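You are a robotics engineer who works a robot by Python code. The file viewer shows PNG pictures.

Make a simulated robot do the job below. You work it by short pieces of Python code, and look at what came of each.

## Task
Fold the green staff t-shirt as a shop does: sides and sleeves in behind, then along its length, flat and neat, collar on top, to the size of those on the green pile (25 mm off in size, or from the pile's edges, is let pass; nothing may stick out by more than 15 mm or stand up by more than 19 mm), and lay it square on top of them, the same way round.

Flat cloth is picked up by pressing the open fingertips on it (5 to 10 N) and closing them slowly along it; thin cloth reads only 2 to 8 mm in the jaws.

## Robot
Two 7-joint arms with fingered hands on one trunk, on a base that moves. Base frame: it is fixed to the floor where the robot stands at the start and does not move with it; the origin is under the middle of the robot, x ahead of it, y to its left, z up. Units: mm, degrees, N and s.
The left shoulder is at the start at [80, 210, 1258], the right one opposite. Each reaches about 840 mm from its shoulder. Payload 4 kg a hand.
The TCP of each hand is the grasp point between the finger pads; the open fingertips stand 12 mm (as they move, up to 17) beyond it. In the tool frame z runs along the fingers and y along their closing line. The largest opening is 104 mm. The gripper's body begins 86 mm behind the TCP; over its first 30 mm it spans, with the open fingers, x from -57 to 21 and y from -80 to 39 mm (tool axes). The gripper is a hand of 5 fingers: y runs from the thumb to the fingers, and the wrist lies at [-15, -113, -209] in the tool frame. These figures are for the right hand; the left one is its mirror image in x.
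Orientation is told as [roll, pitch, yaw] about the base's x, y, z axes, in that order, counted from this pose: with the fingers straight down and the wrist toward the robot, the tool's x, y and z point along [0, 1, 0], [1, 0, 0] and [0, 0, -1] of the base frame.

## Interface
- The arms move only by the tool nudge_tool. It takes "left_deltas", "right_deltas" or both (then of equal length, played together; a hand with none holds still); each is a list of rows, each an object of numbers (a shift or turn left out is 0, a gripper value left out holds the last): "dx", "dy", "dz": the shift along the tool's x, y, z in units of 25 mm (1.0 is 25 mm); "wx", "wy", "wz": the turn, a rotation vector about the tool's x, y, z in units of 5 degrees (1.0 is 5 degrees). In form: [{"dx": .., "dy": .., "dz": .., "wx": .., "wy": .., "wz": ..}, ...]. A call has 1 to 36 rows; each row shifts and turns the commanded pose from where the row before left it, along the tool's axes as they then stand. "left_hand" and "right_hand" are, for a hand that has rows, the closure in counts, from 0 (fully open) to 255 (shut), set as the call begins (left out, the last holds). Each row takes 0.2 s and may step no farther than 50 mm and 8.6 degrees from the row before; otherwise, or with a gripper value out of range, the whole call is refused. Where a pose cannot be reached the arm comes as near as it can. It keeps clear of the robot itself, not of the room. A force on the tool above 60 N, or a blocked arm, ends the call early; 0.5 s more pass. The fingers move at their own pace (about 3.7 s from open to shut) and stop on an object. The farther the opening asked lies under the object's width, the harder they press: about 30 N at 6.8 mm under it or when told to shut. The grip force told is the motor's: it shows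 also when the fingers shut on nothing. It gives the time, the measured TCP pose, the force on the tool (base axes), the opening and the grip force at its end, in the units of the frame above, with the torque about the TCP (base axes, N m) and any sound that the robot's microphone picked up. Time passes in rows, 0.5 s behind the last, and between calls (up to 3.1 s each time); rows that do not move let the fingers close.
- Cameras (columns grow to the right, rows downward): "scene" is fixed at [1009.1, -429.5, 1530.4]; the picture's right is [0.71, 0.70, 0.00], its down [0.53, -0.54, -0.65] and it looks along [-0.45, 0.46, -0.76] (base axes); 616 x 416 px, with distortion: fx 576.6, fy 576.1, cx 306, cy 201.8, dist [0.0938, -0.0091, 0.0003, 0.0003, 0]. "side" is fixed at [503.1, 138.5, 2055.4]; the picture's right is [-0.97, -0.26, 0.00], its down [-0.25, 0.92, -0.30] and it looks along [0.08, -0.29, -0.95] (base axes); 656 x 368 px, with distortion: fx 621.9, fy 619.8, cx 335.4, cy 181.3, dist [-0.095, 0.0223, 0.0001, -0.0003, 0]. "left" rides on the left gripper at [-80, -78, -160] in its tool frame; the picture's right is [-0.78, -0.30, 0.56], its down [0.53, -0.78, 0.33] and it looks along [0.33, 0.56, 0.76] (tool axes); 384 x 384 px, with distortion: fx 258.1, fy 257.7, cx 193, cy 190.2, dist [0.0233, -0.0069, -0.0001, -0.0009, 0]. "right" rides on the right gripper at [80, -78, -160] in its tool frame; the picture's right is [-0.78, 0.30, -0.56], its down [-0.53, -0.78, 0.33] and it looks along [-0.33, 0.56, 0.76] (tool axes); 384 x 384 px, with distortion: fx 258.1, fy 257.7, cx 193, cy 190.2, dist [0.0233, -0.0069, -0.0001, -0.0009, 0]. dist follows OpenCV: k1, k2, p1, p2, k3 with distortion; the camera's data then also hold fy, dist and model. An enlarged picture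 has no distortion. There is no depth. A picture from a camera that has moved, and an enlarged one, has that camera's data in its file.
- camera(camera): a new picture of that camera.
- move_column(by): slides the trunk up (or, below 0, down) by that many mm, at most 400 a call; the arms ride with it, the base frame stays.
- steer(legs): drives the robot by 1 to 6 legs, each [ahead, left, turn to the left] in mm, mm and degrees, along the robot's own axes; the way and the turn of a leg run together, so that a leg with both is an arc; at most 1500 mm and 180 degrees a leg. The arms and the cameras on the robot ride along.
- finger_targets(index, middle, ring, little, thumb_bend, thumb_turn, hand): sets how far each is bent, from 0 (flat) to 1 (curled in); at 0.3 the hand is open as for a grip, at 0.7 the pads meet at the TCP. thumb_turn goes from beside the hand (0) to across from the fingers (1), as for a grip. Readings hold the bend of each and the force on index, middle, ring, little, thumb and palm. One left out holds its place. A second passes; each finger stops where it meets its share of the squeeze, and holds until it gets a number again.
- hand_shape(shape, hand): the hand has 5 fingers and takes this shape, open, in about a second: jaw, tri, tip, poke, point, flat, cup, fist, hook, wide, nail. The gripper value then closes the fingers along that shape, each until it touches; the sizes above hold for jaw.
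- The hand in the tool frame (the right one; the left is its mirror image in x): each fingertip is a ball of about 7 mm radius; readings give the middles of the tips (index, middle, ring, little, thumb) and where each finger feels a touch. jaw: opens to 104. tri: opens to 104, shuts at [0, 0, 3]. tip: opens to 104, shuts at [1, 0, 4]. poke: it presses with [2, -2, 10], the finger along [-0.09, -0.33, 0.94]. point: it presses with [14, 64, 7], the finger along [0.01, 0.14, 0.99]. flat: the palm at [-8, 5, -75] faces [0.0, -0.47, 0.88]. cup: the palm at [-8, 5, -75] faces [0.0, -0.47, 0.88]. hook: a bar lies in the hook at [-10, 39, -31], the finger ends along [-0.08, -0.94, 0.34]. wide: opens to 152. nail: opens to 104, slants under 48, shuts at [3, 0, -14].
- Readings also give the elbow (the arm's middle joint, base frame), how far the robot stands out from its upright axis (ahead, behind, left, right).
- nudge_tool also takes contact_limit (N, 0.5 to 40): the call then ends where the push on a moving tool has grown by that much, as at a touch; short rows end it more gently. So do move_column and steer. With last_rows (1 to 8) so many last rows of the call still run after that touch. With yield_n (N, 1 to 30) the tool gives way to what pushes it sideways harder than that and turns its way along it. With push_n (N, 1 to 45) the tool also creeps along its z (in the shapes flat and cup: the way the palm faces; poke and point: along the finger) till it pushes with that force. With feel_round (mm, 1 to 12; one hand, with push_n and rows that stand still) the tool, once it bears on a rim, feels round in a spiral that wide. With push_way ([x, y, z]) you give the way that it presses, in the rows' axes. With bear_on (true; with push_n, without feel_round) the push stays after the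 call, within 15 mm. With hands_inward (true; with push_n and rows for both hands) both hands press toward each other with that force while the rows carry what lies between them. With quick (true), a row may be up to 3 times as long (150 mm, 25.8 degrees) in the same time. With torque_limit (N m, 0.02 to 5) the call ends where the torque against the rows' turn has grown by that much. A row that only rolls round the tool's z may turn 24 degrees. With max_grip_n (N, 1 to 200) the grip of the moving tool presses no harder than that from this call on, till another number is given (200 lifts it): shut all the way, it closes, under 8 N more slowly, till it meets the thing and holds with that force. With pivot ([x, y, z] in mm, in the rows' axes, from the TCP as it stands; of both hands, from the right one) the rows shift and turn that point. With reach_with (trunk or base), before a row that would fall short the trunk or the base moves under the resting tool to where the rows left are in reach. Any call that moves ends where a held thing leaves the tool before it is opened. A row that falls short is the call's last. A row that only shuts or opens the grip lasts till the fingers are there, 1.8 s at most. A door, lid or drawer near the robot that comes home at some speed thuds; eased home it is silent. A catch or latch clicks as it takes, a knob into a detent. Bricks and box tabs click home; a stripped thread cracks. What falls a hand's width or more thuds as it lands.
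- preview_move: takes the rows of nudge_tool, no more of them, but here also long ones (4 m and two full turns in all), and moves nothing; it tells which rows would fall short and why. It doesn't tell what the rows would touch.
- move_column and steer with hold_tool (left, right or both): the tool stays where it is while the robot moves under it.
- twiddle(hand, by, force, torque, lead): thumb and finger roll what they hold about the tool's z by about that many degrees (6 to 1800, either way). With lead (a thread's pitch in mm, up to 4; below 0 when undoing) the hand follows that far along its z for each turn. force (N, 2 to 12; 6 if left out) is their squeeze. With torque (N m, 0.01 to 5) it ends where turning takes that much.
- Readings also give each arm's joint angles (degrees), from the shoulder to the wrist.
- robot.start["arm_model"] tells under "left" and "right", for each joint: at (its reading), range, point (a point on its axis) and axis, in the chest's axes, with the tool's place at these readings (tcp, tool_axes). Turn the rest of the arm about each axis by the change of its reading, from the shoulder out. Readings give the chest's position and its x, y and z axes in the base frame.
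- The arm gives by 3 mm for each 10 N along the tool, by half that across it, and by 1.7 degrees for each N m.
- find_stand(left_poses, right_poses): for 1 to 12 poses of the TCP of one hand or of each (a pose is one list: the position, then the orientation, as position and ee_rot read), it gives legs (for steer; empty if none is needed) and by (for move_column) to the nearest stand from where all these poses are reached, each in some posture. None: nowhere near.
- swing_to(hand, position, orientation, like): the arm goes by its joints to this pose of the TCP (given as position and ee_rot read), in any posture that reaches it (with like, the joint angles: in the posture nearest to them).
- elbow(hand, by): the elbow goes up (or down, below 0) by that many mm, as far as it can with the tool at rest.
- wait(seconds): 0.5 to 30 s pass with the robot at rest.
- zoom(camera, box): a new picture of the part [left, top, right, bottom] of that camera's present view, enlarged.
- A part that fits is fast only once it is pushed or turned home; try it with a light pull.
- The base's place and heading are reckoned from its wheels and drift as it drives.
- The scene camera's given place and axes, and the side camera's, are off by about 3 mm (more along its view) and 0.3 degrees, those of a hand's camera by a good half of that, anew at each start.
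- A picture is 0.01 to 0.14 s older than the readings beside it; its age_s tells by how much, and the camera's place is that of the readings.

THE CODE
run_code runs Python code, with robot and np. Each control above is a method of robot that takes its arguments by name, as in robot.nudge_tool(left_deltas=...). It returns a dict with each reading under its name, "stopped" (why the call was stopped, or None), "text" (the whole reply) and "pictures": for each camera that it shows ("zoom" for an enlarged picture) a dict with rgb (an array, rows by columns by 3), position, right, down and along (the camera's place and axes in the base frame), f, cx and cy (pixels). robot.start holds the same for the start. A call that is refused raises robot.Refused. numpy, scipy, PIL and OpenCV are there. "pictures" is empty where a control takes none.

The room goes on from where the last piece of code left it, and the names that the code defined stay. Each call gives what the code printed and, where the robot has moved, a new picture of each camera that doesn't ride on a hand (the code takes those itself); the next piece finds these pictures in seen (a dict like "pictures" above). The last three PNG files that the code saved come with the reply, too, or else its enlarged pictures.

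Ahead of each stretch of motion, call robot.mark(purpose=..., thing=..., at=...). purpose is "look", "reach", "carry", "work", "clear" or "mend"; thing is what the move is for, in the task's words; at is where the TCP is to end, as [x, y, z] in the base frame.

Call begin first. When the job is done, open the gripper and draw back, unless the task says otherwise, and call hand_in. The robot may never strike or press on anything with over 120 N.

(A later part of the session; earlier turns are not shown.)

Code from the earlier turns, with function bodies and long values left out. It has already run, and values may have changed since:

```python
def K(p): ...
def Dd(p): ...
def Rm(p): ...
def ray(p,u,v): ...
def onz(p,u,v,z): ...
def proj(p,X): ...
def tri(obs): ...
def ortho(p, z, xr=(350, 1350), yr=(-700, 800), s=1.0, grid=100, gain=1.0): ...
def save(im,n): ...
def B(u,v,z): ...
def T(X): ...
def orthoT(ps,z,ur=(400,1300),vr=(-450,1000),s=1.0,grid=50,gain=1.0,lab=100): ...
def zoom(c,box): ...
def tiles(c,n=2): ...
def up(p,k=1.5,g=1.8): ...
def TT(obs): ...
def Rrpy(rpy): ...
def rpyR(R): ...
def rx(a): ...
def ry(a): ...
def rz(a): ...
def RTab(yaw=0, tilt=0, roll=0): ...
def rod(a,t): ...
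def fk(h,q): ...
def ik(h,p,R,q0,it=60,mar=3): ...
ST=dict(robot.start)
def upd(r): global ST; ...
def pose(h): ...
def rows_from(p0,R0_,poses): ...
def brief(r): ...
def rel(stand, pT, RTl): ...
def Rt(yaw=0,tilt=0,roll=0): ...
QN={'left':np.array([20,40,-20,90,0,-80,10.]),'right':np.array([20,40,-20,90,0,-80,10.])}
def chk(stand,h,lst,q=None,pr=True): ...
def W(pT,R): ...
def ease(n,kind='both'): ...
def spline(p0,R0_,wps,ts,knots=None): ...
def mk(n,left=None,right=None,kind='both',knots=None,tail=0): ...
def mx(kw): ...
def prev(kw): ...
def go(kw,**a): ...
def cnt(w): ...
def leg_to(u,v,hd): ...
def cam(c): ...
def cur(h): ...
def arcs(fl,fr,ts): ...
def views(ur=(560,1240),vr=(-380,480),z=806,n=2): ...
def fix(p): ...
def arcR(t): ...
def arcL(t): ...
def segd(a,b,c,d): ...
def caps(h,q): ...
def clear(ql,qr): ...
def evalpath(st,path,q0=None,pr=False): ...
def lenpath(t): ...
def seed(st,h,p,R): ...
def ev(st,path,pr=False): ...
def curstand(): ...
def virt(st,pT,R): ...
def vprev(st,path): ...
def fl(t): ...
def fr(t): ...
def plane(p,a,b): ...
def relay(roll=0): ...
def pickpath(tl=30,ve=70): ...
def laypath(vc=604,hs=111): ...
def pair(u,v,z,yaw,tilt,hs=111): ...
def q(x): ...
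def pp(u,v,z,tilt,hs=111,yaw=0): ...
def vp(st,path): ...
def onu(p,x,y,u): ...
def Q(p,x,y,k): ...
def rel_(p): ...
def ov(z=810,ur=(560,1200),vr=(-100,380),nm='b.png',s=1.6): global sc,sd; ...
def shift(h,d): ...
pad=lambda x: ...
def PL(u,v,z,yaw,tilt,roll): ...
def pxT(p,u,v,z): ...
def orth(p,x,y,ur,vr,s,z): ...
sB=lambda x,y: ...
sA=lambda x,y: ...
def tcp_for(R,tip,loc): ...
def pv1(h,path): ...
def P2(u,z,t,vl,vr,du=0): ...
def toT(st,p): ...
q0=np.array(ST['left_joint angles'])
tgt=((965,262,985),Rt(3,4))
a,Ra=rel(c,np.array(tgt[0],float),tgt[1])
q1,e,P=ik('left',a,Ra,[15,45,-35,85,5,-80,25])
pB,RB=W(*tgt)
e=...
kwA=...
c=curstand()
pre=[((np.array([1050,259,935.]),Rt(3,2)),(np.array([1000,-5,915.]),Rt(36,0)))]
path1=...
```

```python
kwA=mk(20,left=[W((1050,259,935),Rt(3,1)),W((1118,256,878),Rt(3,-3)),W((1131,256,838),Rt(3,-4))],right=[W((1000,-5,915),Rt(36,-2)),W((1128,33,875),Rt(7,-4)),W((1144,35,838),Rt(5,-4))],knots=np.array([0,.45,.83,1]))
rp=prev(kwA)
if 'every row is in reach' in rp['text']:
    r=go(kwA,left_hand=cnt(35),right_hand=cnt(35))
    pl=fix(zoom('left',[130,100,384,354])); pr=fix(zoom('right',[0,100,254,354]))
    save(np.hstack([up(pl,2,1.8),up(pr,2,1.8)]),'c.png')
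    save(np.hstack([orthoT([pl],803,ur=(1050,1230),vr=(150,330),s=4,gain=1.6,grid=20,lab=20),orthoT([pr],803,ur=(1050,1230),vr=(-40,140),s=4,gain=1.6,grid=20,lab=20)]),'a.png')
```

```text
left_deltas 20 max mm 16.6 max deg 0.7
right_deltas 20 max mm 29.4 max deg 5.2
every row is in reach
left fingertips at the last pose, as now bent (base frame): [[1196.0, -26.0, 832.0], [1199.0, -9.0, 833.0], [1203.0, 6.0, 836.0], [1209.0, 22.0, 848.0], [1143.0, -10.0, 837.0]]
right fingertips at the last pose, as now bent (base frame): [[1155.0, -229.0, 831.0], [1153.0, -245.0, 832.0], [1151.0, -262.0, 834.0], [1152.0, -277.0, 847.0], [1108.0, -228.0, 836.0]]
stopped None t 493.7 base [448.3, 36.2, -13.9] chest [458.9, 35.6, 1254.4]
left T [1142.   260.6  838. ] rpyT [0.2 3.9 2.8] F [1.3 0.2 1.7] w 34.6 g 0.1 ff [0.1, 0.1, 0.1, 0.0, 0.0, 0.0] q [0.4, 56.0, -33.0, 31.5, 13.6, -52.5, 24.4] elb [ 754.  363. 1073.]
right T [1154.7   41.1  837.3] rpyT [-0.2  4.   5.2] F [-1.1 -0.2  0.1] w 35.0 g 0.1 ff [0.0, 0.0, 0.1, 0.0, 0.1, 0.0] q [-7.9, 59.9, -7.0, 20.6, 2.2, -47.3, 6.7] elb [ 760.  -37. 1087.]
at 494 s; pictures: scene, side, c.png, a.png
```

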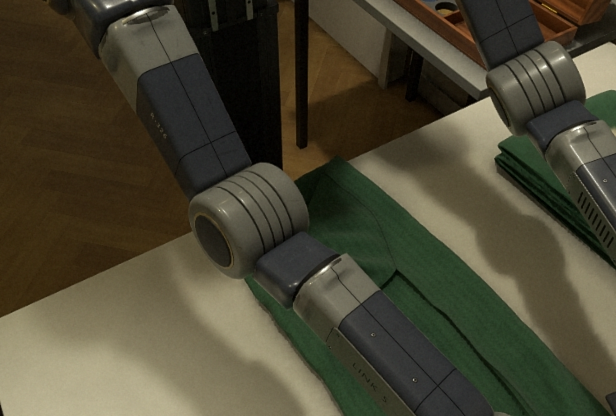

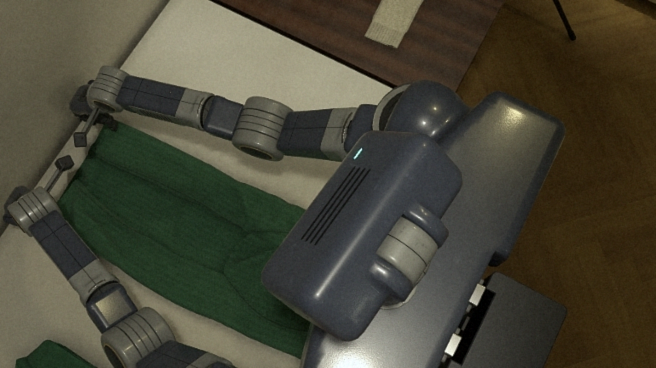

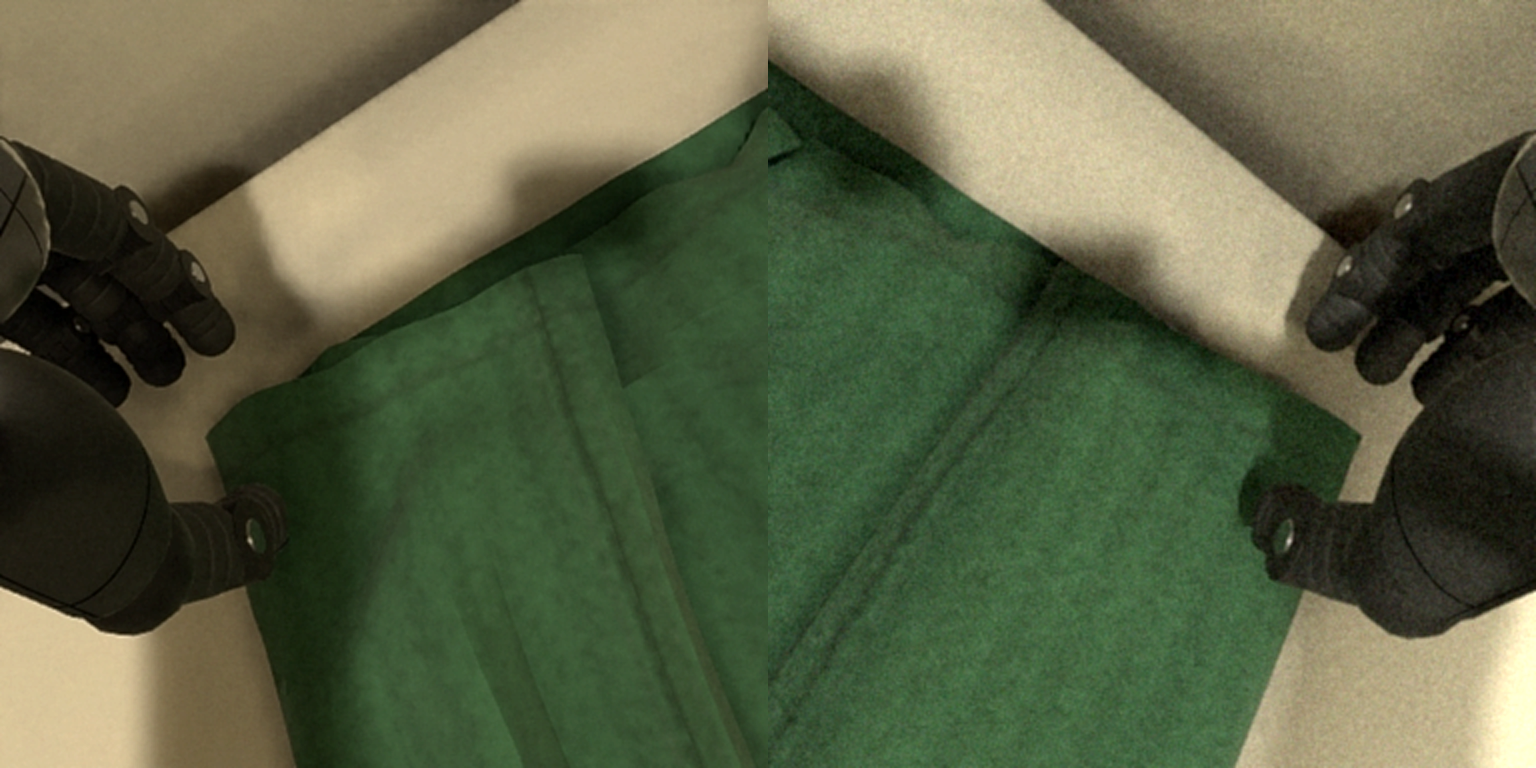

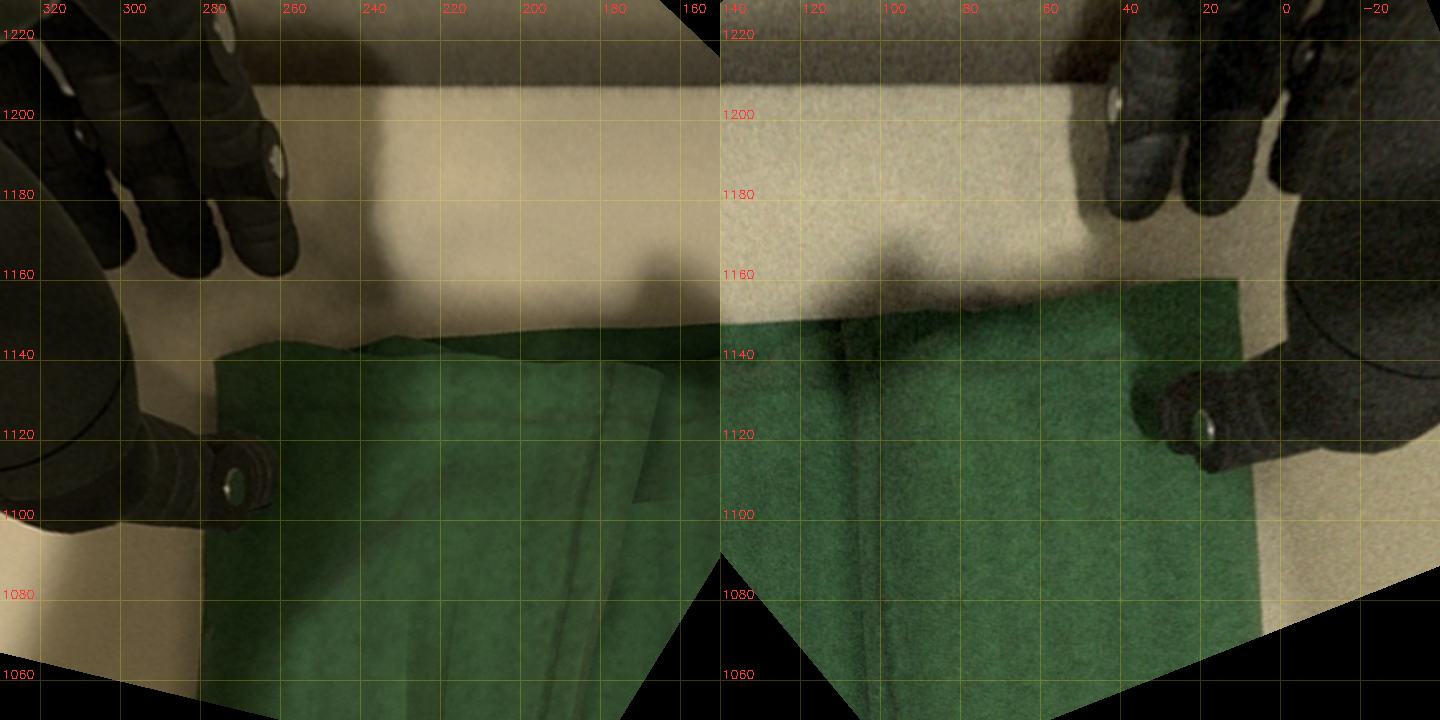

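```python
kw=mk(5,left=[W((1130.5,253,818),Rt(3,-4))],right=[W((1144,37,818),Rt(5,-4))])
rp=prev(kw)
if 'every row is in reach' in rp['text']:
    r=go(kw)
    rows=[{'dz':0.12}]+[{} for _ in range(5)]
    r=go(dict(left_deltas=rows,right_deltas=rows),push_n=6.5); print(r.get('left_touch'),r.get('right_touch'))
    a0=np.hstack([up(zoom('left',[150,150,290,290]),1.5,2.4),up(zoom('right',[94,150,234,290]),1.5,2.4)])
    if min(r['left_wrist_force'][2],r['right_wrist_force'][2])>4:
        rows=[{'dy':-2.2/25} for _ in range(7)]+[{} for _ in range(4)]
        r=go(dict(left_deltas=rows,right_deltas=rows),left_hand=255,right_hand=255,push_n=6.5)
        a1=np.hstack([up(zoom('left',[150,150,290,290]),1.5,2.4),up(zoom('right',[94,150,234,290]),1.5,2.4)])
        pL0,_=cur('left'); pR0,_=cur('right')
        robot.mark(purpose='work',thing='green t-shirt, hem up to the shoulders',at=W((528,230,832),Rt(3,12))[0].tolist())
        r=go(mk(6,left=[W(pL0+[-12,0,45],Rt(3,2))],right=[W(pR0+[-12,0,45],Rt(4,2))],tail=1))
        save(np.vstack([a0,a1]),'a.png')
        save(np.hstack([up(cam('left'),2,1.7),up(cam('right'),2,1.7)]),'b.png')
    else: save(a0,'a.png')
```

```text
left_deltas 5 max mm 5.5 max deg 0.1
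right_deltas 5 max mm 5.2 max deg 0.1
every row is in reach
left fingertips at the last pose, as now bent (base frame): [[1192.0, -27.0, 813.0], [1196.0, -11.0, 813.0], [1199.0, 5.0, 816.0], [1206.0, 20.0, 828.0], [1145.0, -13.0, 817.0]]
right fingertips at the last pose, as now bent (base frame): [[1158.0, -228.0, 812.0], [1154.0, -245.0, 812.0], [1153.0, -262.0, 815.0], [1154.0, -276.0, 828.0], [1107.0, -227.0, 817.0]]
stopped None t 495.7 base [448.3, 36.2, -13.9] chest [458.9, 35.6, 1254.4]
left T [1141.7  258.3  819.1] rpyT [-0.2  4.3  2.7] F [1.4 0.3 1. ] w 34.6 g 0.0 ff [0.0, 0.1, 0.0, 0.0, 0.0, 0.0] q [-1.0, 56.3, -32.5, 26.8, 14.2, -48.8, 24.1] elb [ 754.  357. 1074.]
right T [1155.4   42.3  817.9] rpyT [-0.2  4.   5.2] F [-1.4 -0.1  0.2] w 35.0 g 0.1 ff [0.0, 0.0, 0.1, 0.0, 0.1, 0.0] q [-8.5, 61.6, -6.9, 13.7, 2.2, -42.2, 6.9] elb [ 764.  -34. 1094.]
stopped None t 497.1 base [448.3, 36.2, -13.9] chest [457.0, 35.8, 1254.5]
left T [1140.9  258.1  813.8] rpyT [-0.2  4.   2.7] F [2.2 1.2 6.2] w 35.1 g 0.1 ff [2.3, 0.4, 0.0, 0.1, 0.0, 0.0] q [-1.4, 56.4, -32.3, 25.2, 14.2, -47.3, 24.0] elb [ 755.  355. 1075.]
right T [1156.    41.7  813.5] rpyT [0.2 3.8 5.1] F [-0.7 -2.9  6.9] w 35.1 g 0.2 ff [4.9, 0.1, 0.0, 0.0, 0.1, 0.0] q [-8.5, 63.1, -6.6, 9.8, 2.6, -39.6, 6.4] elb [ 768.  -33. 1101.]
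[[-9.7, 24.4, 12.2], [7.2, 22.1, 12.0], None, None, None] [[9.6, 23.5, 12.3], None, None, None, None]
stopped None t 499.7 base [448.3, 36.2, -13.9] chest [457.2, 36.1, 1254.4]
left T [1125.5  257.3  814.5] rpyT [-0.3  4.   3.1] F [1.3 0.2 3.4] w 0.0 g 30.5 ff [0.0, 0.0, 0.1, 0.0, 0.0, 0.0] q [0.8, 52.1, -33.1, 33.8, 12.0, -51.1, 26.2] elb [ 740.  365. 1057.]
right T [1140.3   41.4  814.2] rpyT [0.2 4.  5.2] F [-3.  -0.8  8.2] w 0.0 g 30.5 ff [0.0, 0.0, 0.1, 0.0, 0.1, 0.0] q [-7.9, 56.0, -6.9, 23.0, 2.1, -45.9, 7.0] elb [ 748.  -39. 1070.]
stopped None t 502.1 base [448.3, 36.2, -13.9] chest [458.5, 35.7, 1254.4]
left T [1112.9  257.1  856.2] rpyT [ 0.2 -1.7  2.7] F [1.4 1.1 0.3] w 0.0 g 30.0 ff [0.0, 0.1, 0.0, 0.0, 0.0, 0.0] q [5.7, 45.5, -34.6, 52.9, 6.0, -57.6, 29.0] elb [ 714.  383. 1032.]
right T [1126.5   40.9  854. ] rpyT [-0.3 -1.7  4. ] F [-1.6  0.2  0.7] w 0.0 g 29.5 ff [0.0, 0.0, 0.0, 0.1, 0.0, 0.0] q [-6.9, 45.9, -7.7, 46.4, -1.2, -53.6, 10.4] elb [ 712.  -47. 1031.]
at 502 s; pictures: scene, side, a.png, b.png
```

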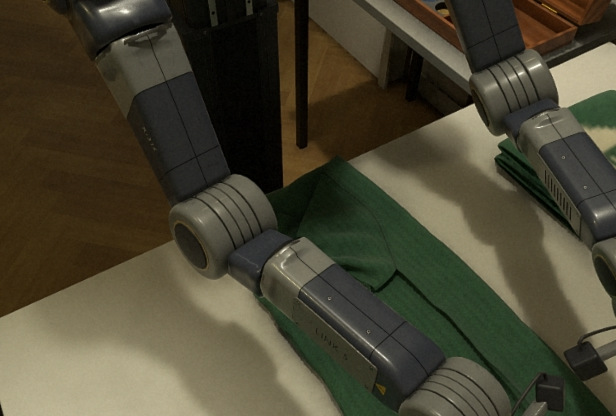

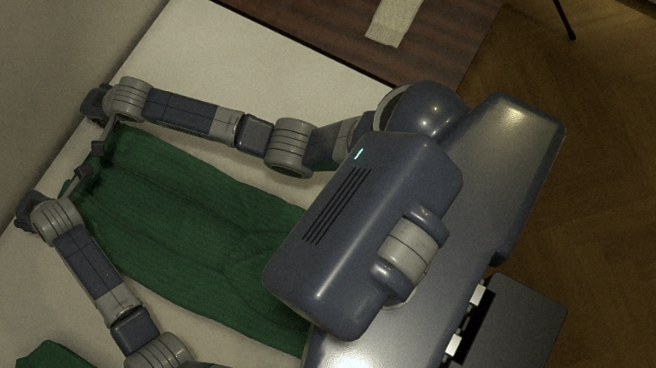

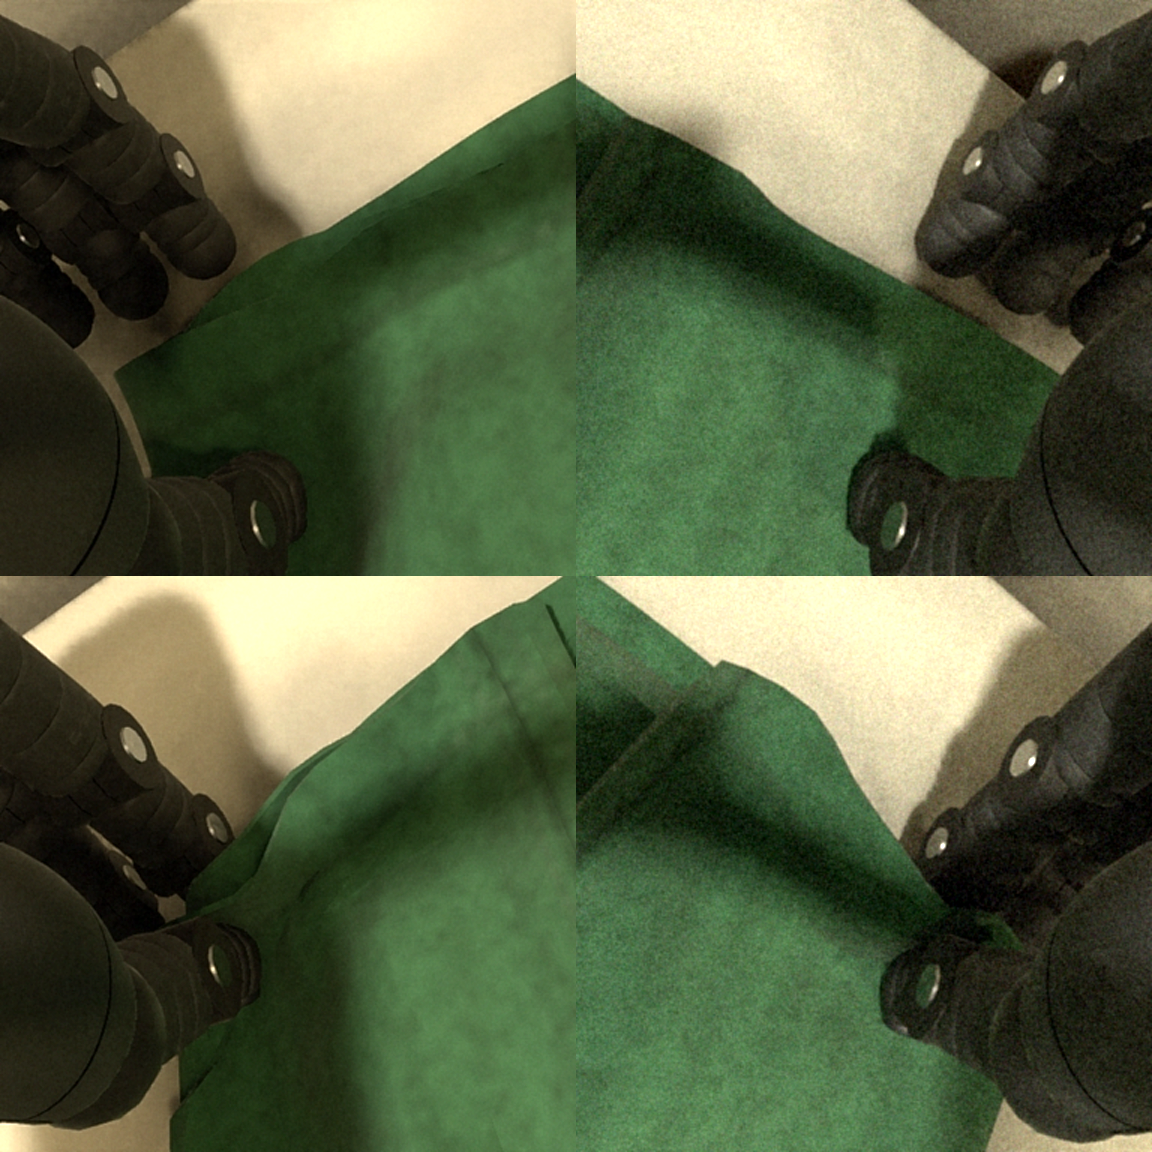

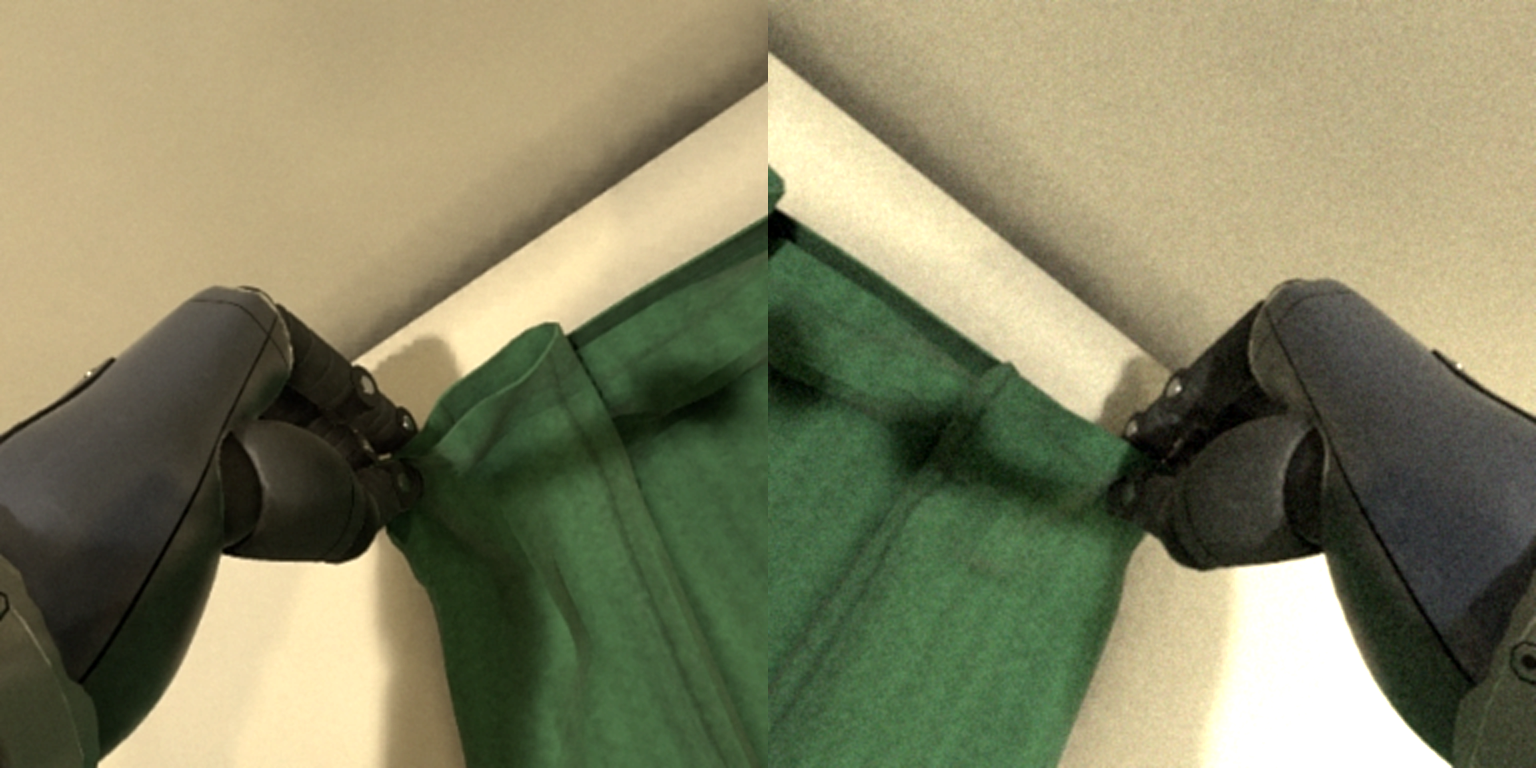

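```python
def PW(u,z,t,vl,vr,du=0,yaw=3):
    return W((u-du,vl,z),Rt(yaw,t)),W((u+du,vr,z),Rt(yaw,t))
pts=[PW(1062,928,9,253,34,7),PW(997,1007,15,252,32,6),PW(925,1058,20,248,28,5)]
kw=mk(18,left=[p[0] for p in pts],right=[p[1] for p in pts])
rp=prev(kw)
if 'every row is in reach' in rp['text']:
    r=go(kw)
    save(np.hstack([up(cam('left'),2,1.7),up(cam('right'),2,1.7)]),'b.png')
    save(up(cam('scene'),2,2.4),'a.png')
```

```text
left_deltas 18 max mm 21.1 max deg 1.5
right_deltas 18 max mm 21.5 max deg 1.6
every row is in reach
left fingertips at the last pose, as now bent (base frame): [[971.0, 18.0, 1055.0], [968.0, 38.0, 1054.0], [969.0, 53.0, 1057.0], [970.0, 68.0, 1069.0], [964.0, 27.0, 1056.0]]
right fingertips at the last pose, as now bent (base frame): [[929.0, -184.0, 1054.0], [921.0, -203.0, 1055.0], [917.0, -217.0, 1057.0], [912.0, -232.0, 1069.0], [915.0, -189.0, 1052.0]]
stopped None t 506.2 base [448.3, 36.2, -13.9] chest [457.0, 36.0, 1254.0]
left T [ 930.4  252.5 1058.3] rpyT [ -0.1 -20.1   3.2] F [1.4 0.7 0.6] w 0.0 g 30.1 ff [0.0, 0.1, 0.0, 0.1, 0.1, 0.0] q [13.2, 25.7, -40.2, 122.0, -12.8, -92.2, 28.8] elb [625. 391. 977.]
right T [ 940.4   32.1 1057.3] rpyT [  0.1 -19.8   2.9] F [-1.1 -0.6  1.6] w 0.0 g 30.3 ff [0.1, 0.0, 0.0, 0.0, 0.0, 0.1] q [-8.2, 21.8, -10.3, 120.5, -10.0, -86.6, 12.0] elb [605. -58. 968.]
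at 506 s; pictures: scene, side, b.png, a.png
```

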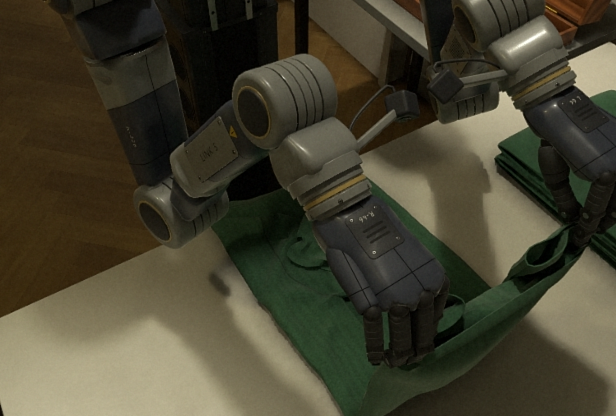

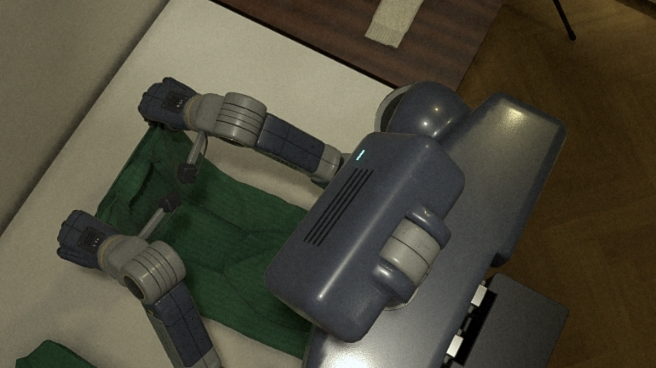

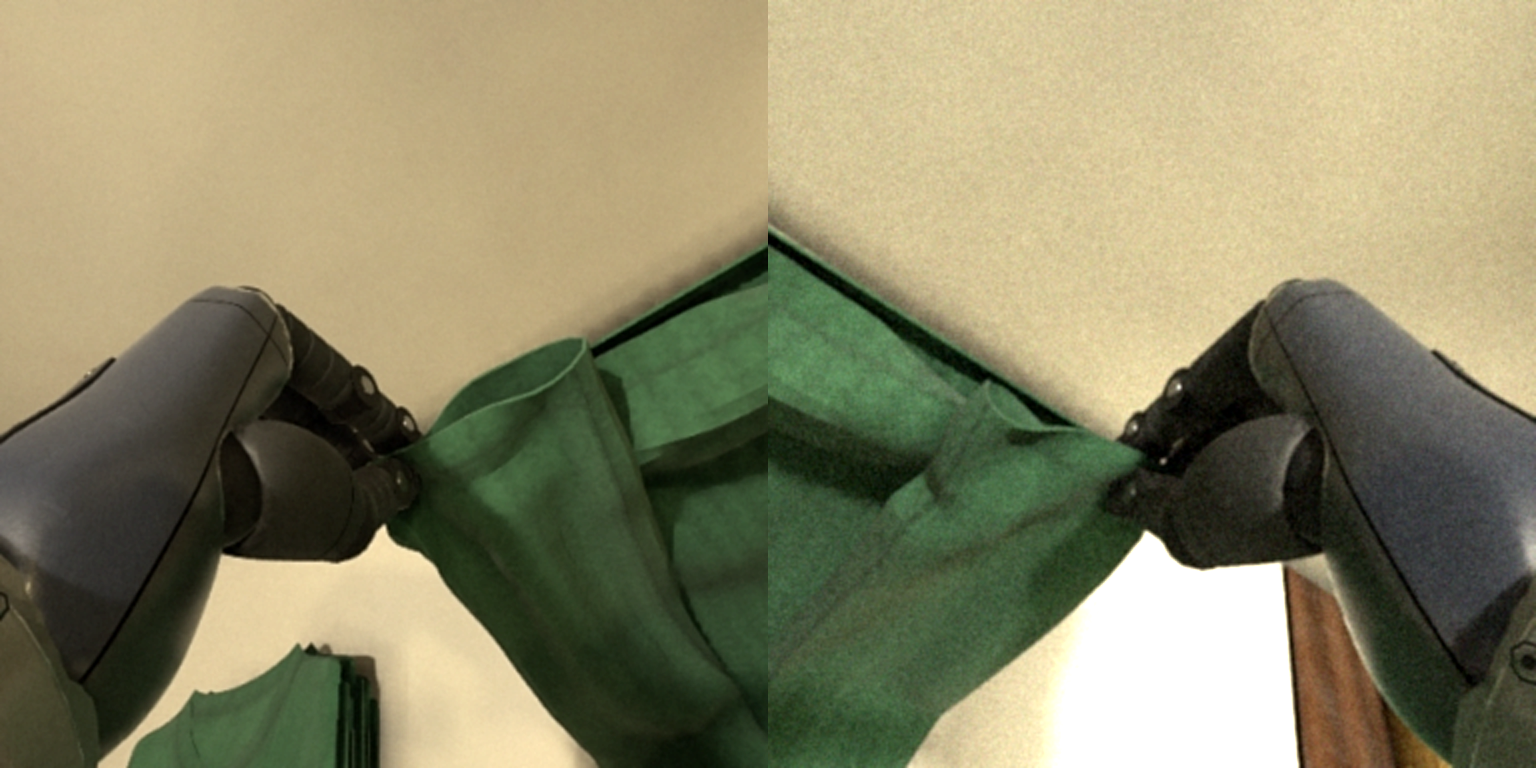

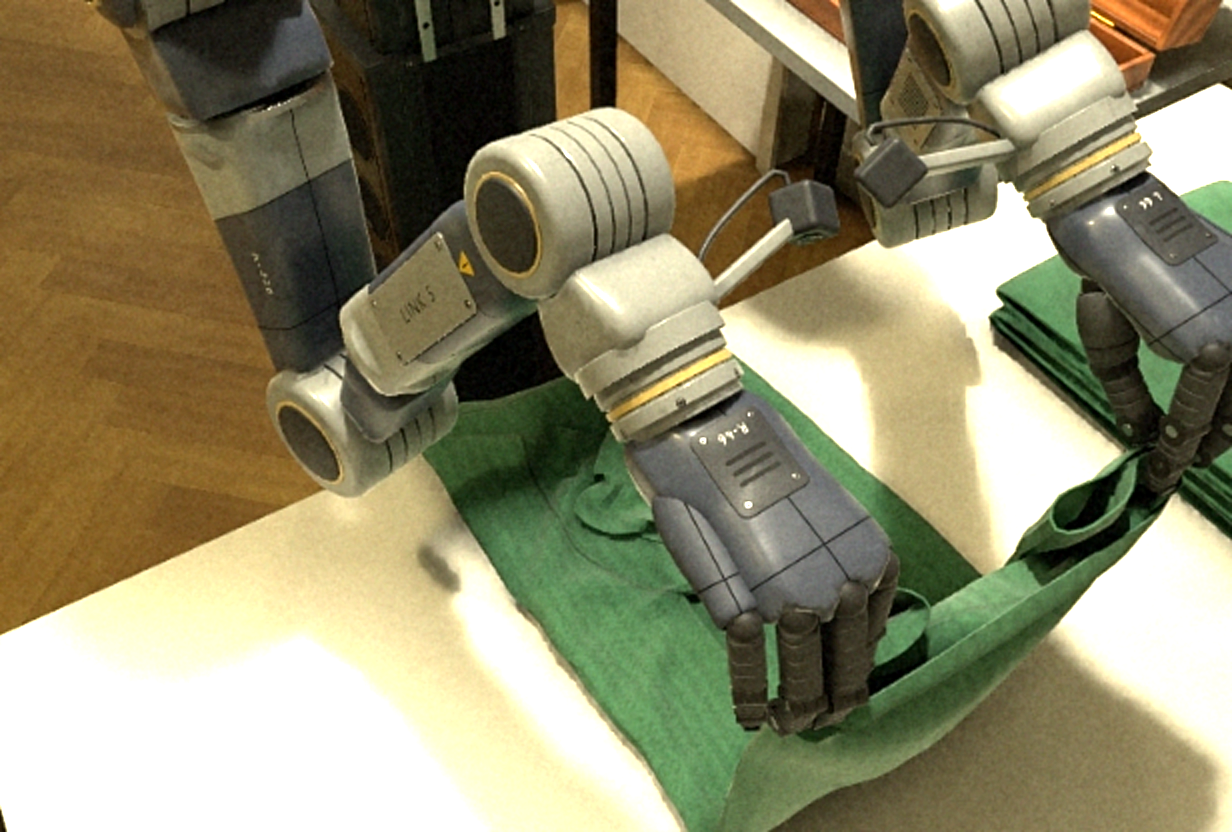

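```python
r=upd(robot.steer(legs=[[-216,0,0]])); brief(r); print(curstand())
pts=[PW(645,1003,20,240,20,3),PW(580,920,19,234,14,2),PW(552,868,17,232,12,2)]
kw=mk(18,left=[p[0] for p in pts],right=[p[1] for p in pts])
rp=prev(kw)
if 'every row is in reach' in rp['text']:
    r=go(kw)
    save(np.hstack([up(cam('left'),2,1.7),up(cam('right'),2,1.7)]),'c.png')
    ov(z=812,ur=(430,950),vr=(-80,380),s=1.7)
    save(up(zoom('scene',[190,130,560,416]),2.2,2.5),'a.png')
```

```text
stopped None t 508.0 base [236.9, 92.2, -13.8] chest [234.1, 92.2, 1253.9]
left T [ 703.   254.3 1060.2] rpyT [ -0.1 -20.4   3.2] F [ 0.2  0.1 -0.4] w 0.0 g 30.3 ff [0.0, 0.1, 0.0, 0.0, 0.0, 0.1] q [13.2, 25.8, -40.1, 121.7, -12.7, -92.0, 28.8] elb [401. 392. 977.]
right T [ 713.3   34.  1059.6] rpyT [  0.2 -20.5   2.7] F [-2.2 -0.7  0.8] w 0.0 g 29.4 ff [0.0, 0.0, 0.0, 0.0, 0.0, 0.0] q [-8.1, 21.6, -10.2, 120.3, -10.0, -85.8, 12.1] elb [380. -57. 968.]
(np.float64(197.57745820899882), np.float64(140.31997084734556), -0.20000000000000107, 1253.9)
left_deltas 18 max mm 18.4 max deg 0.5
right_deltas 18 max mm 18.6 max deg 0.5
every row is in reach
left fingertips at the last pose, as now bent (base frame): [[611.0, 88.0, 863.0], [608.0, 109.0, 862.0], [610.0, 124.0, 866.0], [611.0, 139.0, 878.0], [605.0, 98.0, 865.0]]
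right fingertips at the last pose, as now bent (base frame): [[564.0, -111.0, 863.0], [556.0, -130.0, 864.0], [551.0, -145.0, 866.0], [547.0, -159.0, 878.0], [550.0, -116.0, 861.0]]
stopped None t 512.6 base [237.3, 92.0, -13.8] chest [238.1, 90.8, 1253.5]
left T [564.3 236.5 866.5] rpyT [  0.1 -17.1   3. ] F [0.7 1.3 1.4] w 0.0 g 30.0 ff [0.0, 0.0, 0.0, 0.1, 0.1, 0.0] q [11.5, -35.2, -34.0, 119.5, -45.6, -40.2, 33.6] elb [ 106.  329. 1018.]
right T [568.4  17.  867.2] rpyT [  0.  -17.1   3.1] F [0.8 0.3 1.8] w 0.0 g 29.9 ff [0.0, 0.0, 0.1, 0.0, 0.1, 0.0] q [-7.5, -32.7, -11.6, 122.7, -24.4, -38.6, 22.7] elb [ 112.  -92. 1012.]
at 513 s; pictures: scene, side, c.png, b.png, a.png
```

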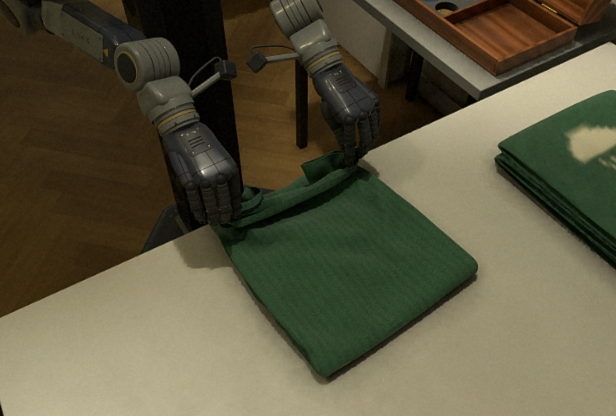

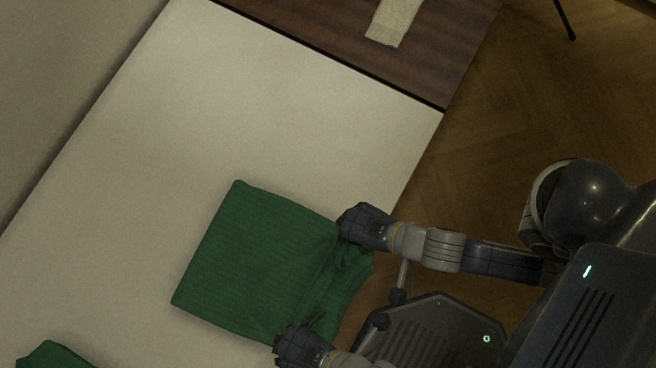

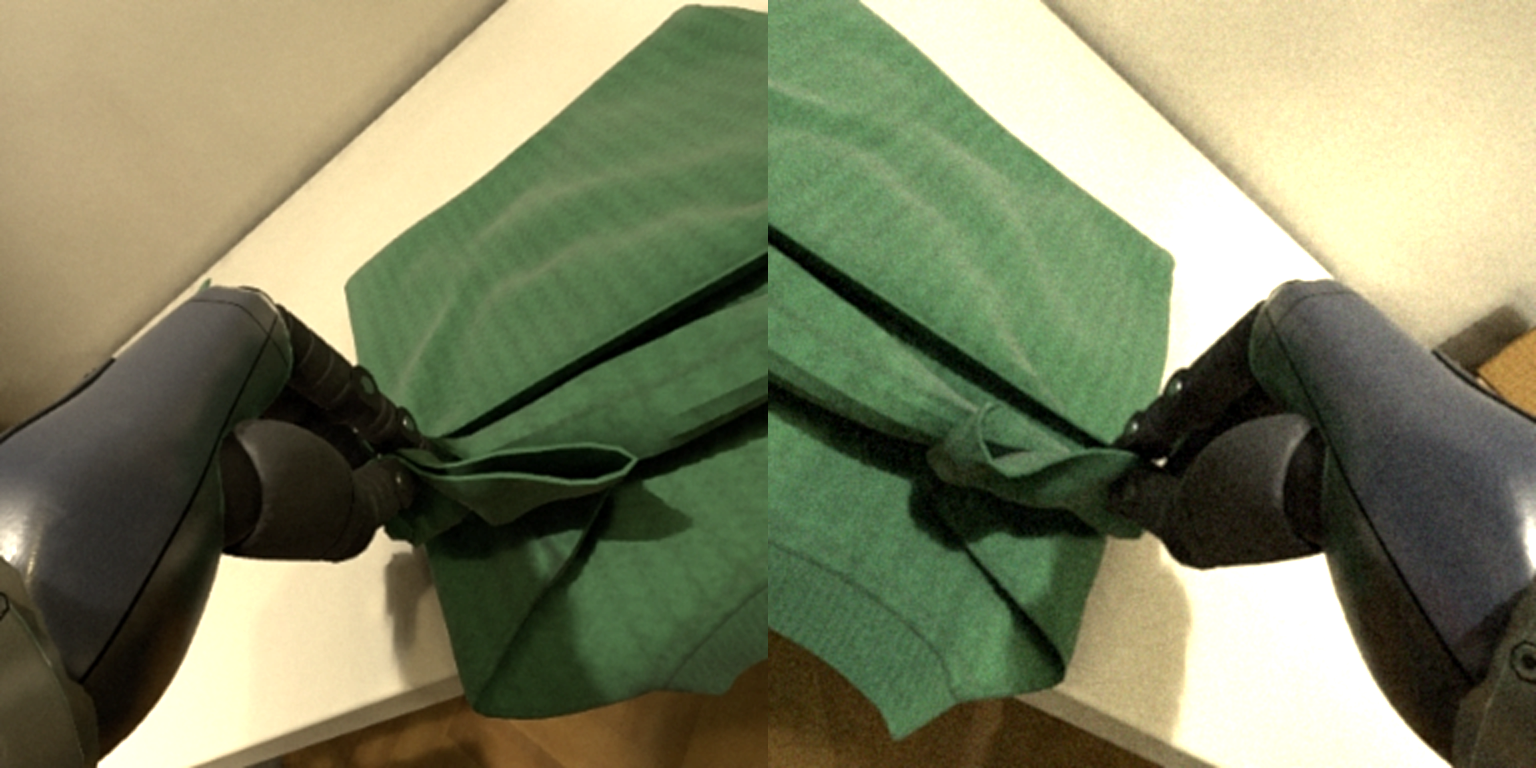

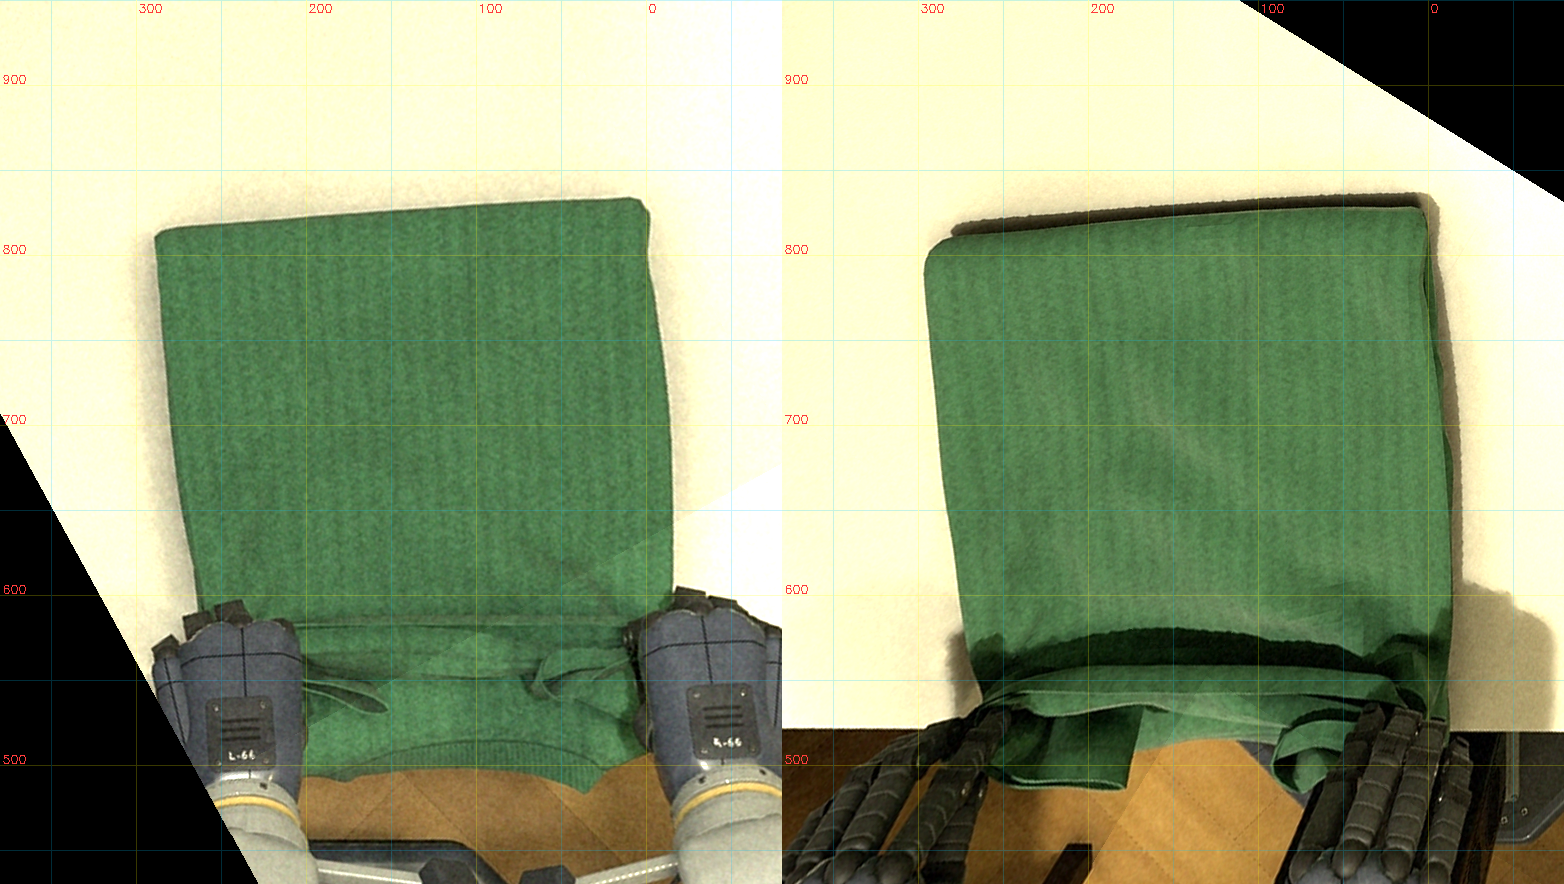

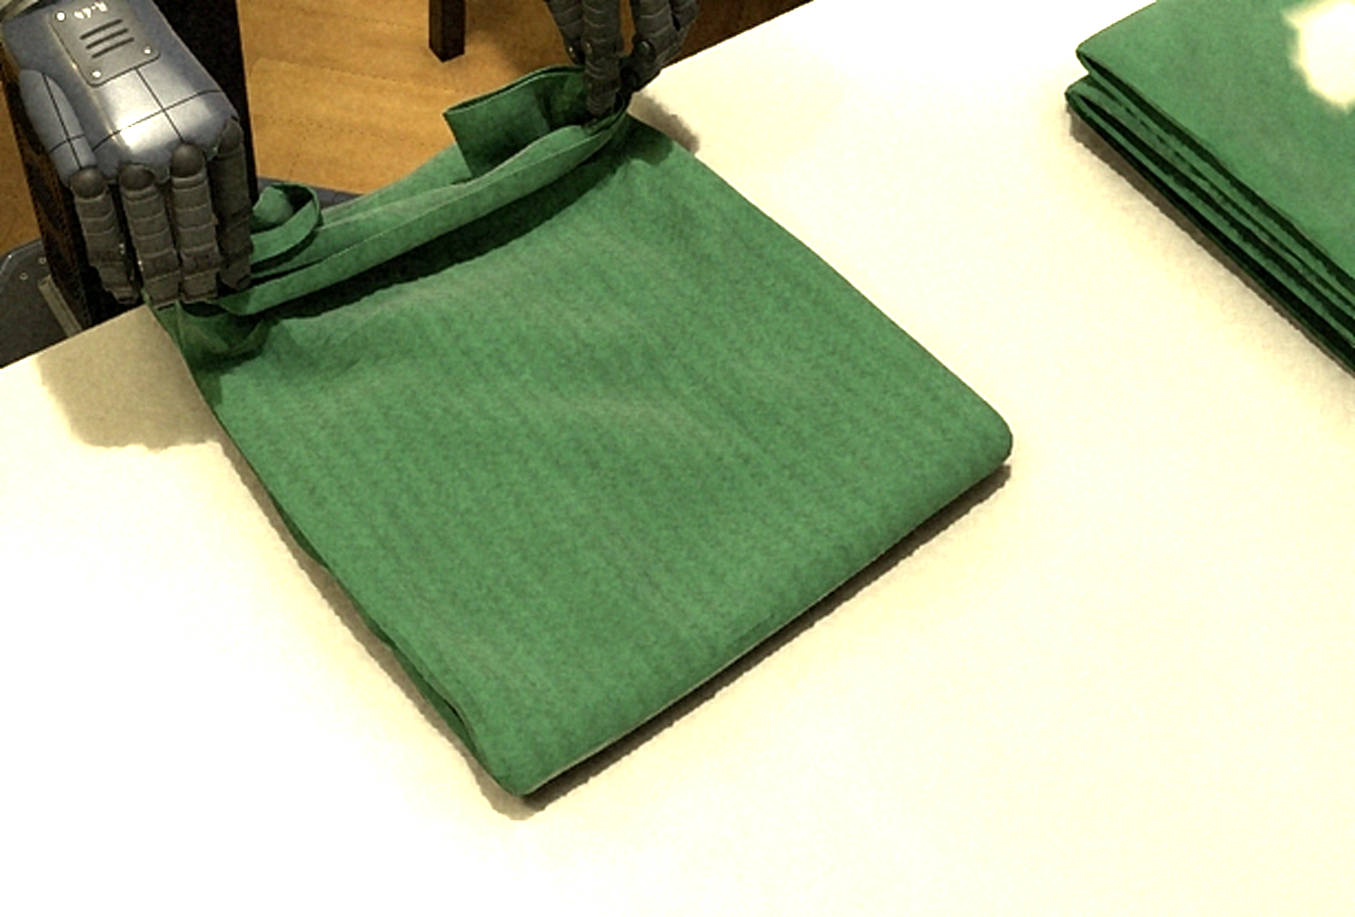

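```python
zl=fix(zoom('left',[184,130,384,330])); zr=fix(zoom('right',[0,100,200,300]))
save(np.hstack([up(zl,2,2),up(zr,2,2)]),'a.png')
z1=zoom('scene',[210,135,380,250]); save(up(z1,2.4,2.8),'b.png')
print('scene/hand check: table near edge');
save(np.hstack([orthoT([fix(cam('left'))],800,ur=(460,640),vr=(180,360),s=4,gain=1.5,grid=20,lab=20),orthoT([fix(cam('right'))],800,ur=(460,640),vr=(-90,90),s=4,gain=1.5,grid=20,lab=20)]),'c.png')
c=curstand()
for ub in (c[0],140,90):
    st=(ub,c[1],c[2],c[3])
    print(ub,vp(st,[P2(550,870,17,232,12,2),P2(540,865,40,234,10,2),P2(532,858,60,235,9,2),P2(528,850,75,235,9,2)]))
```

```text
scene/hand check: table near edge
198.01327103185076 every row is in reach
140 every row is in reach
90 every row is in reach
at 513 s; pictures: scene, side, a.png, b.png, c.png
```

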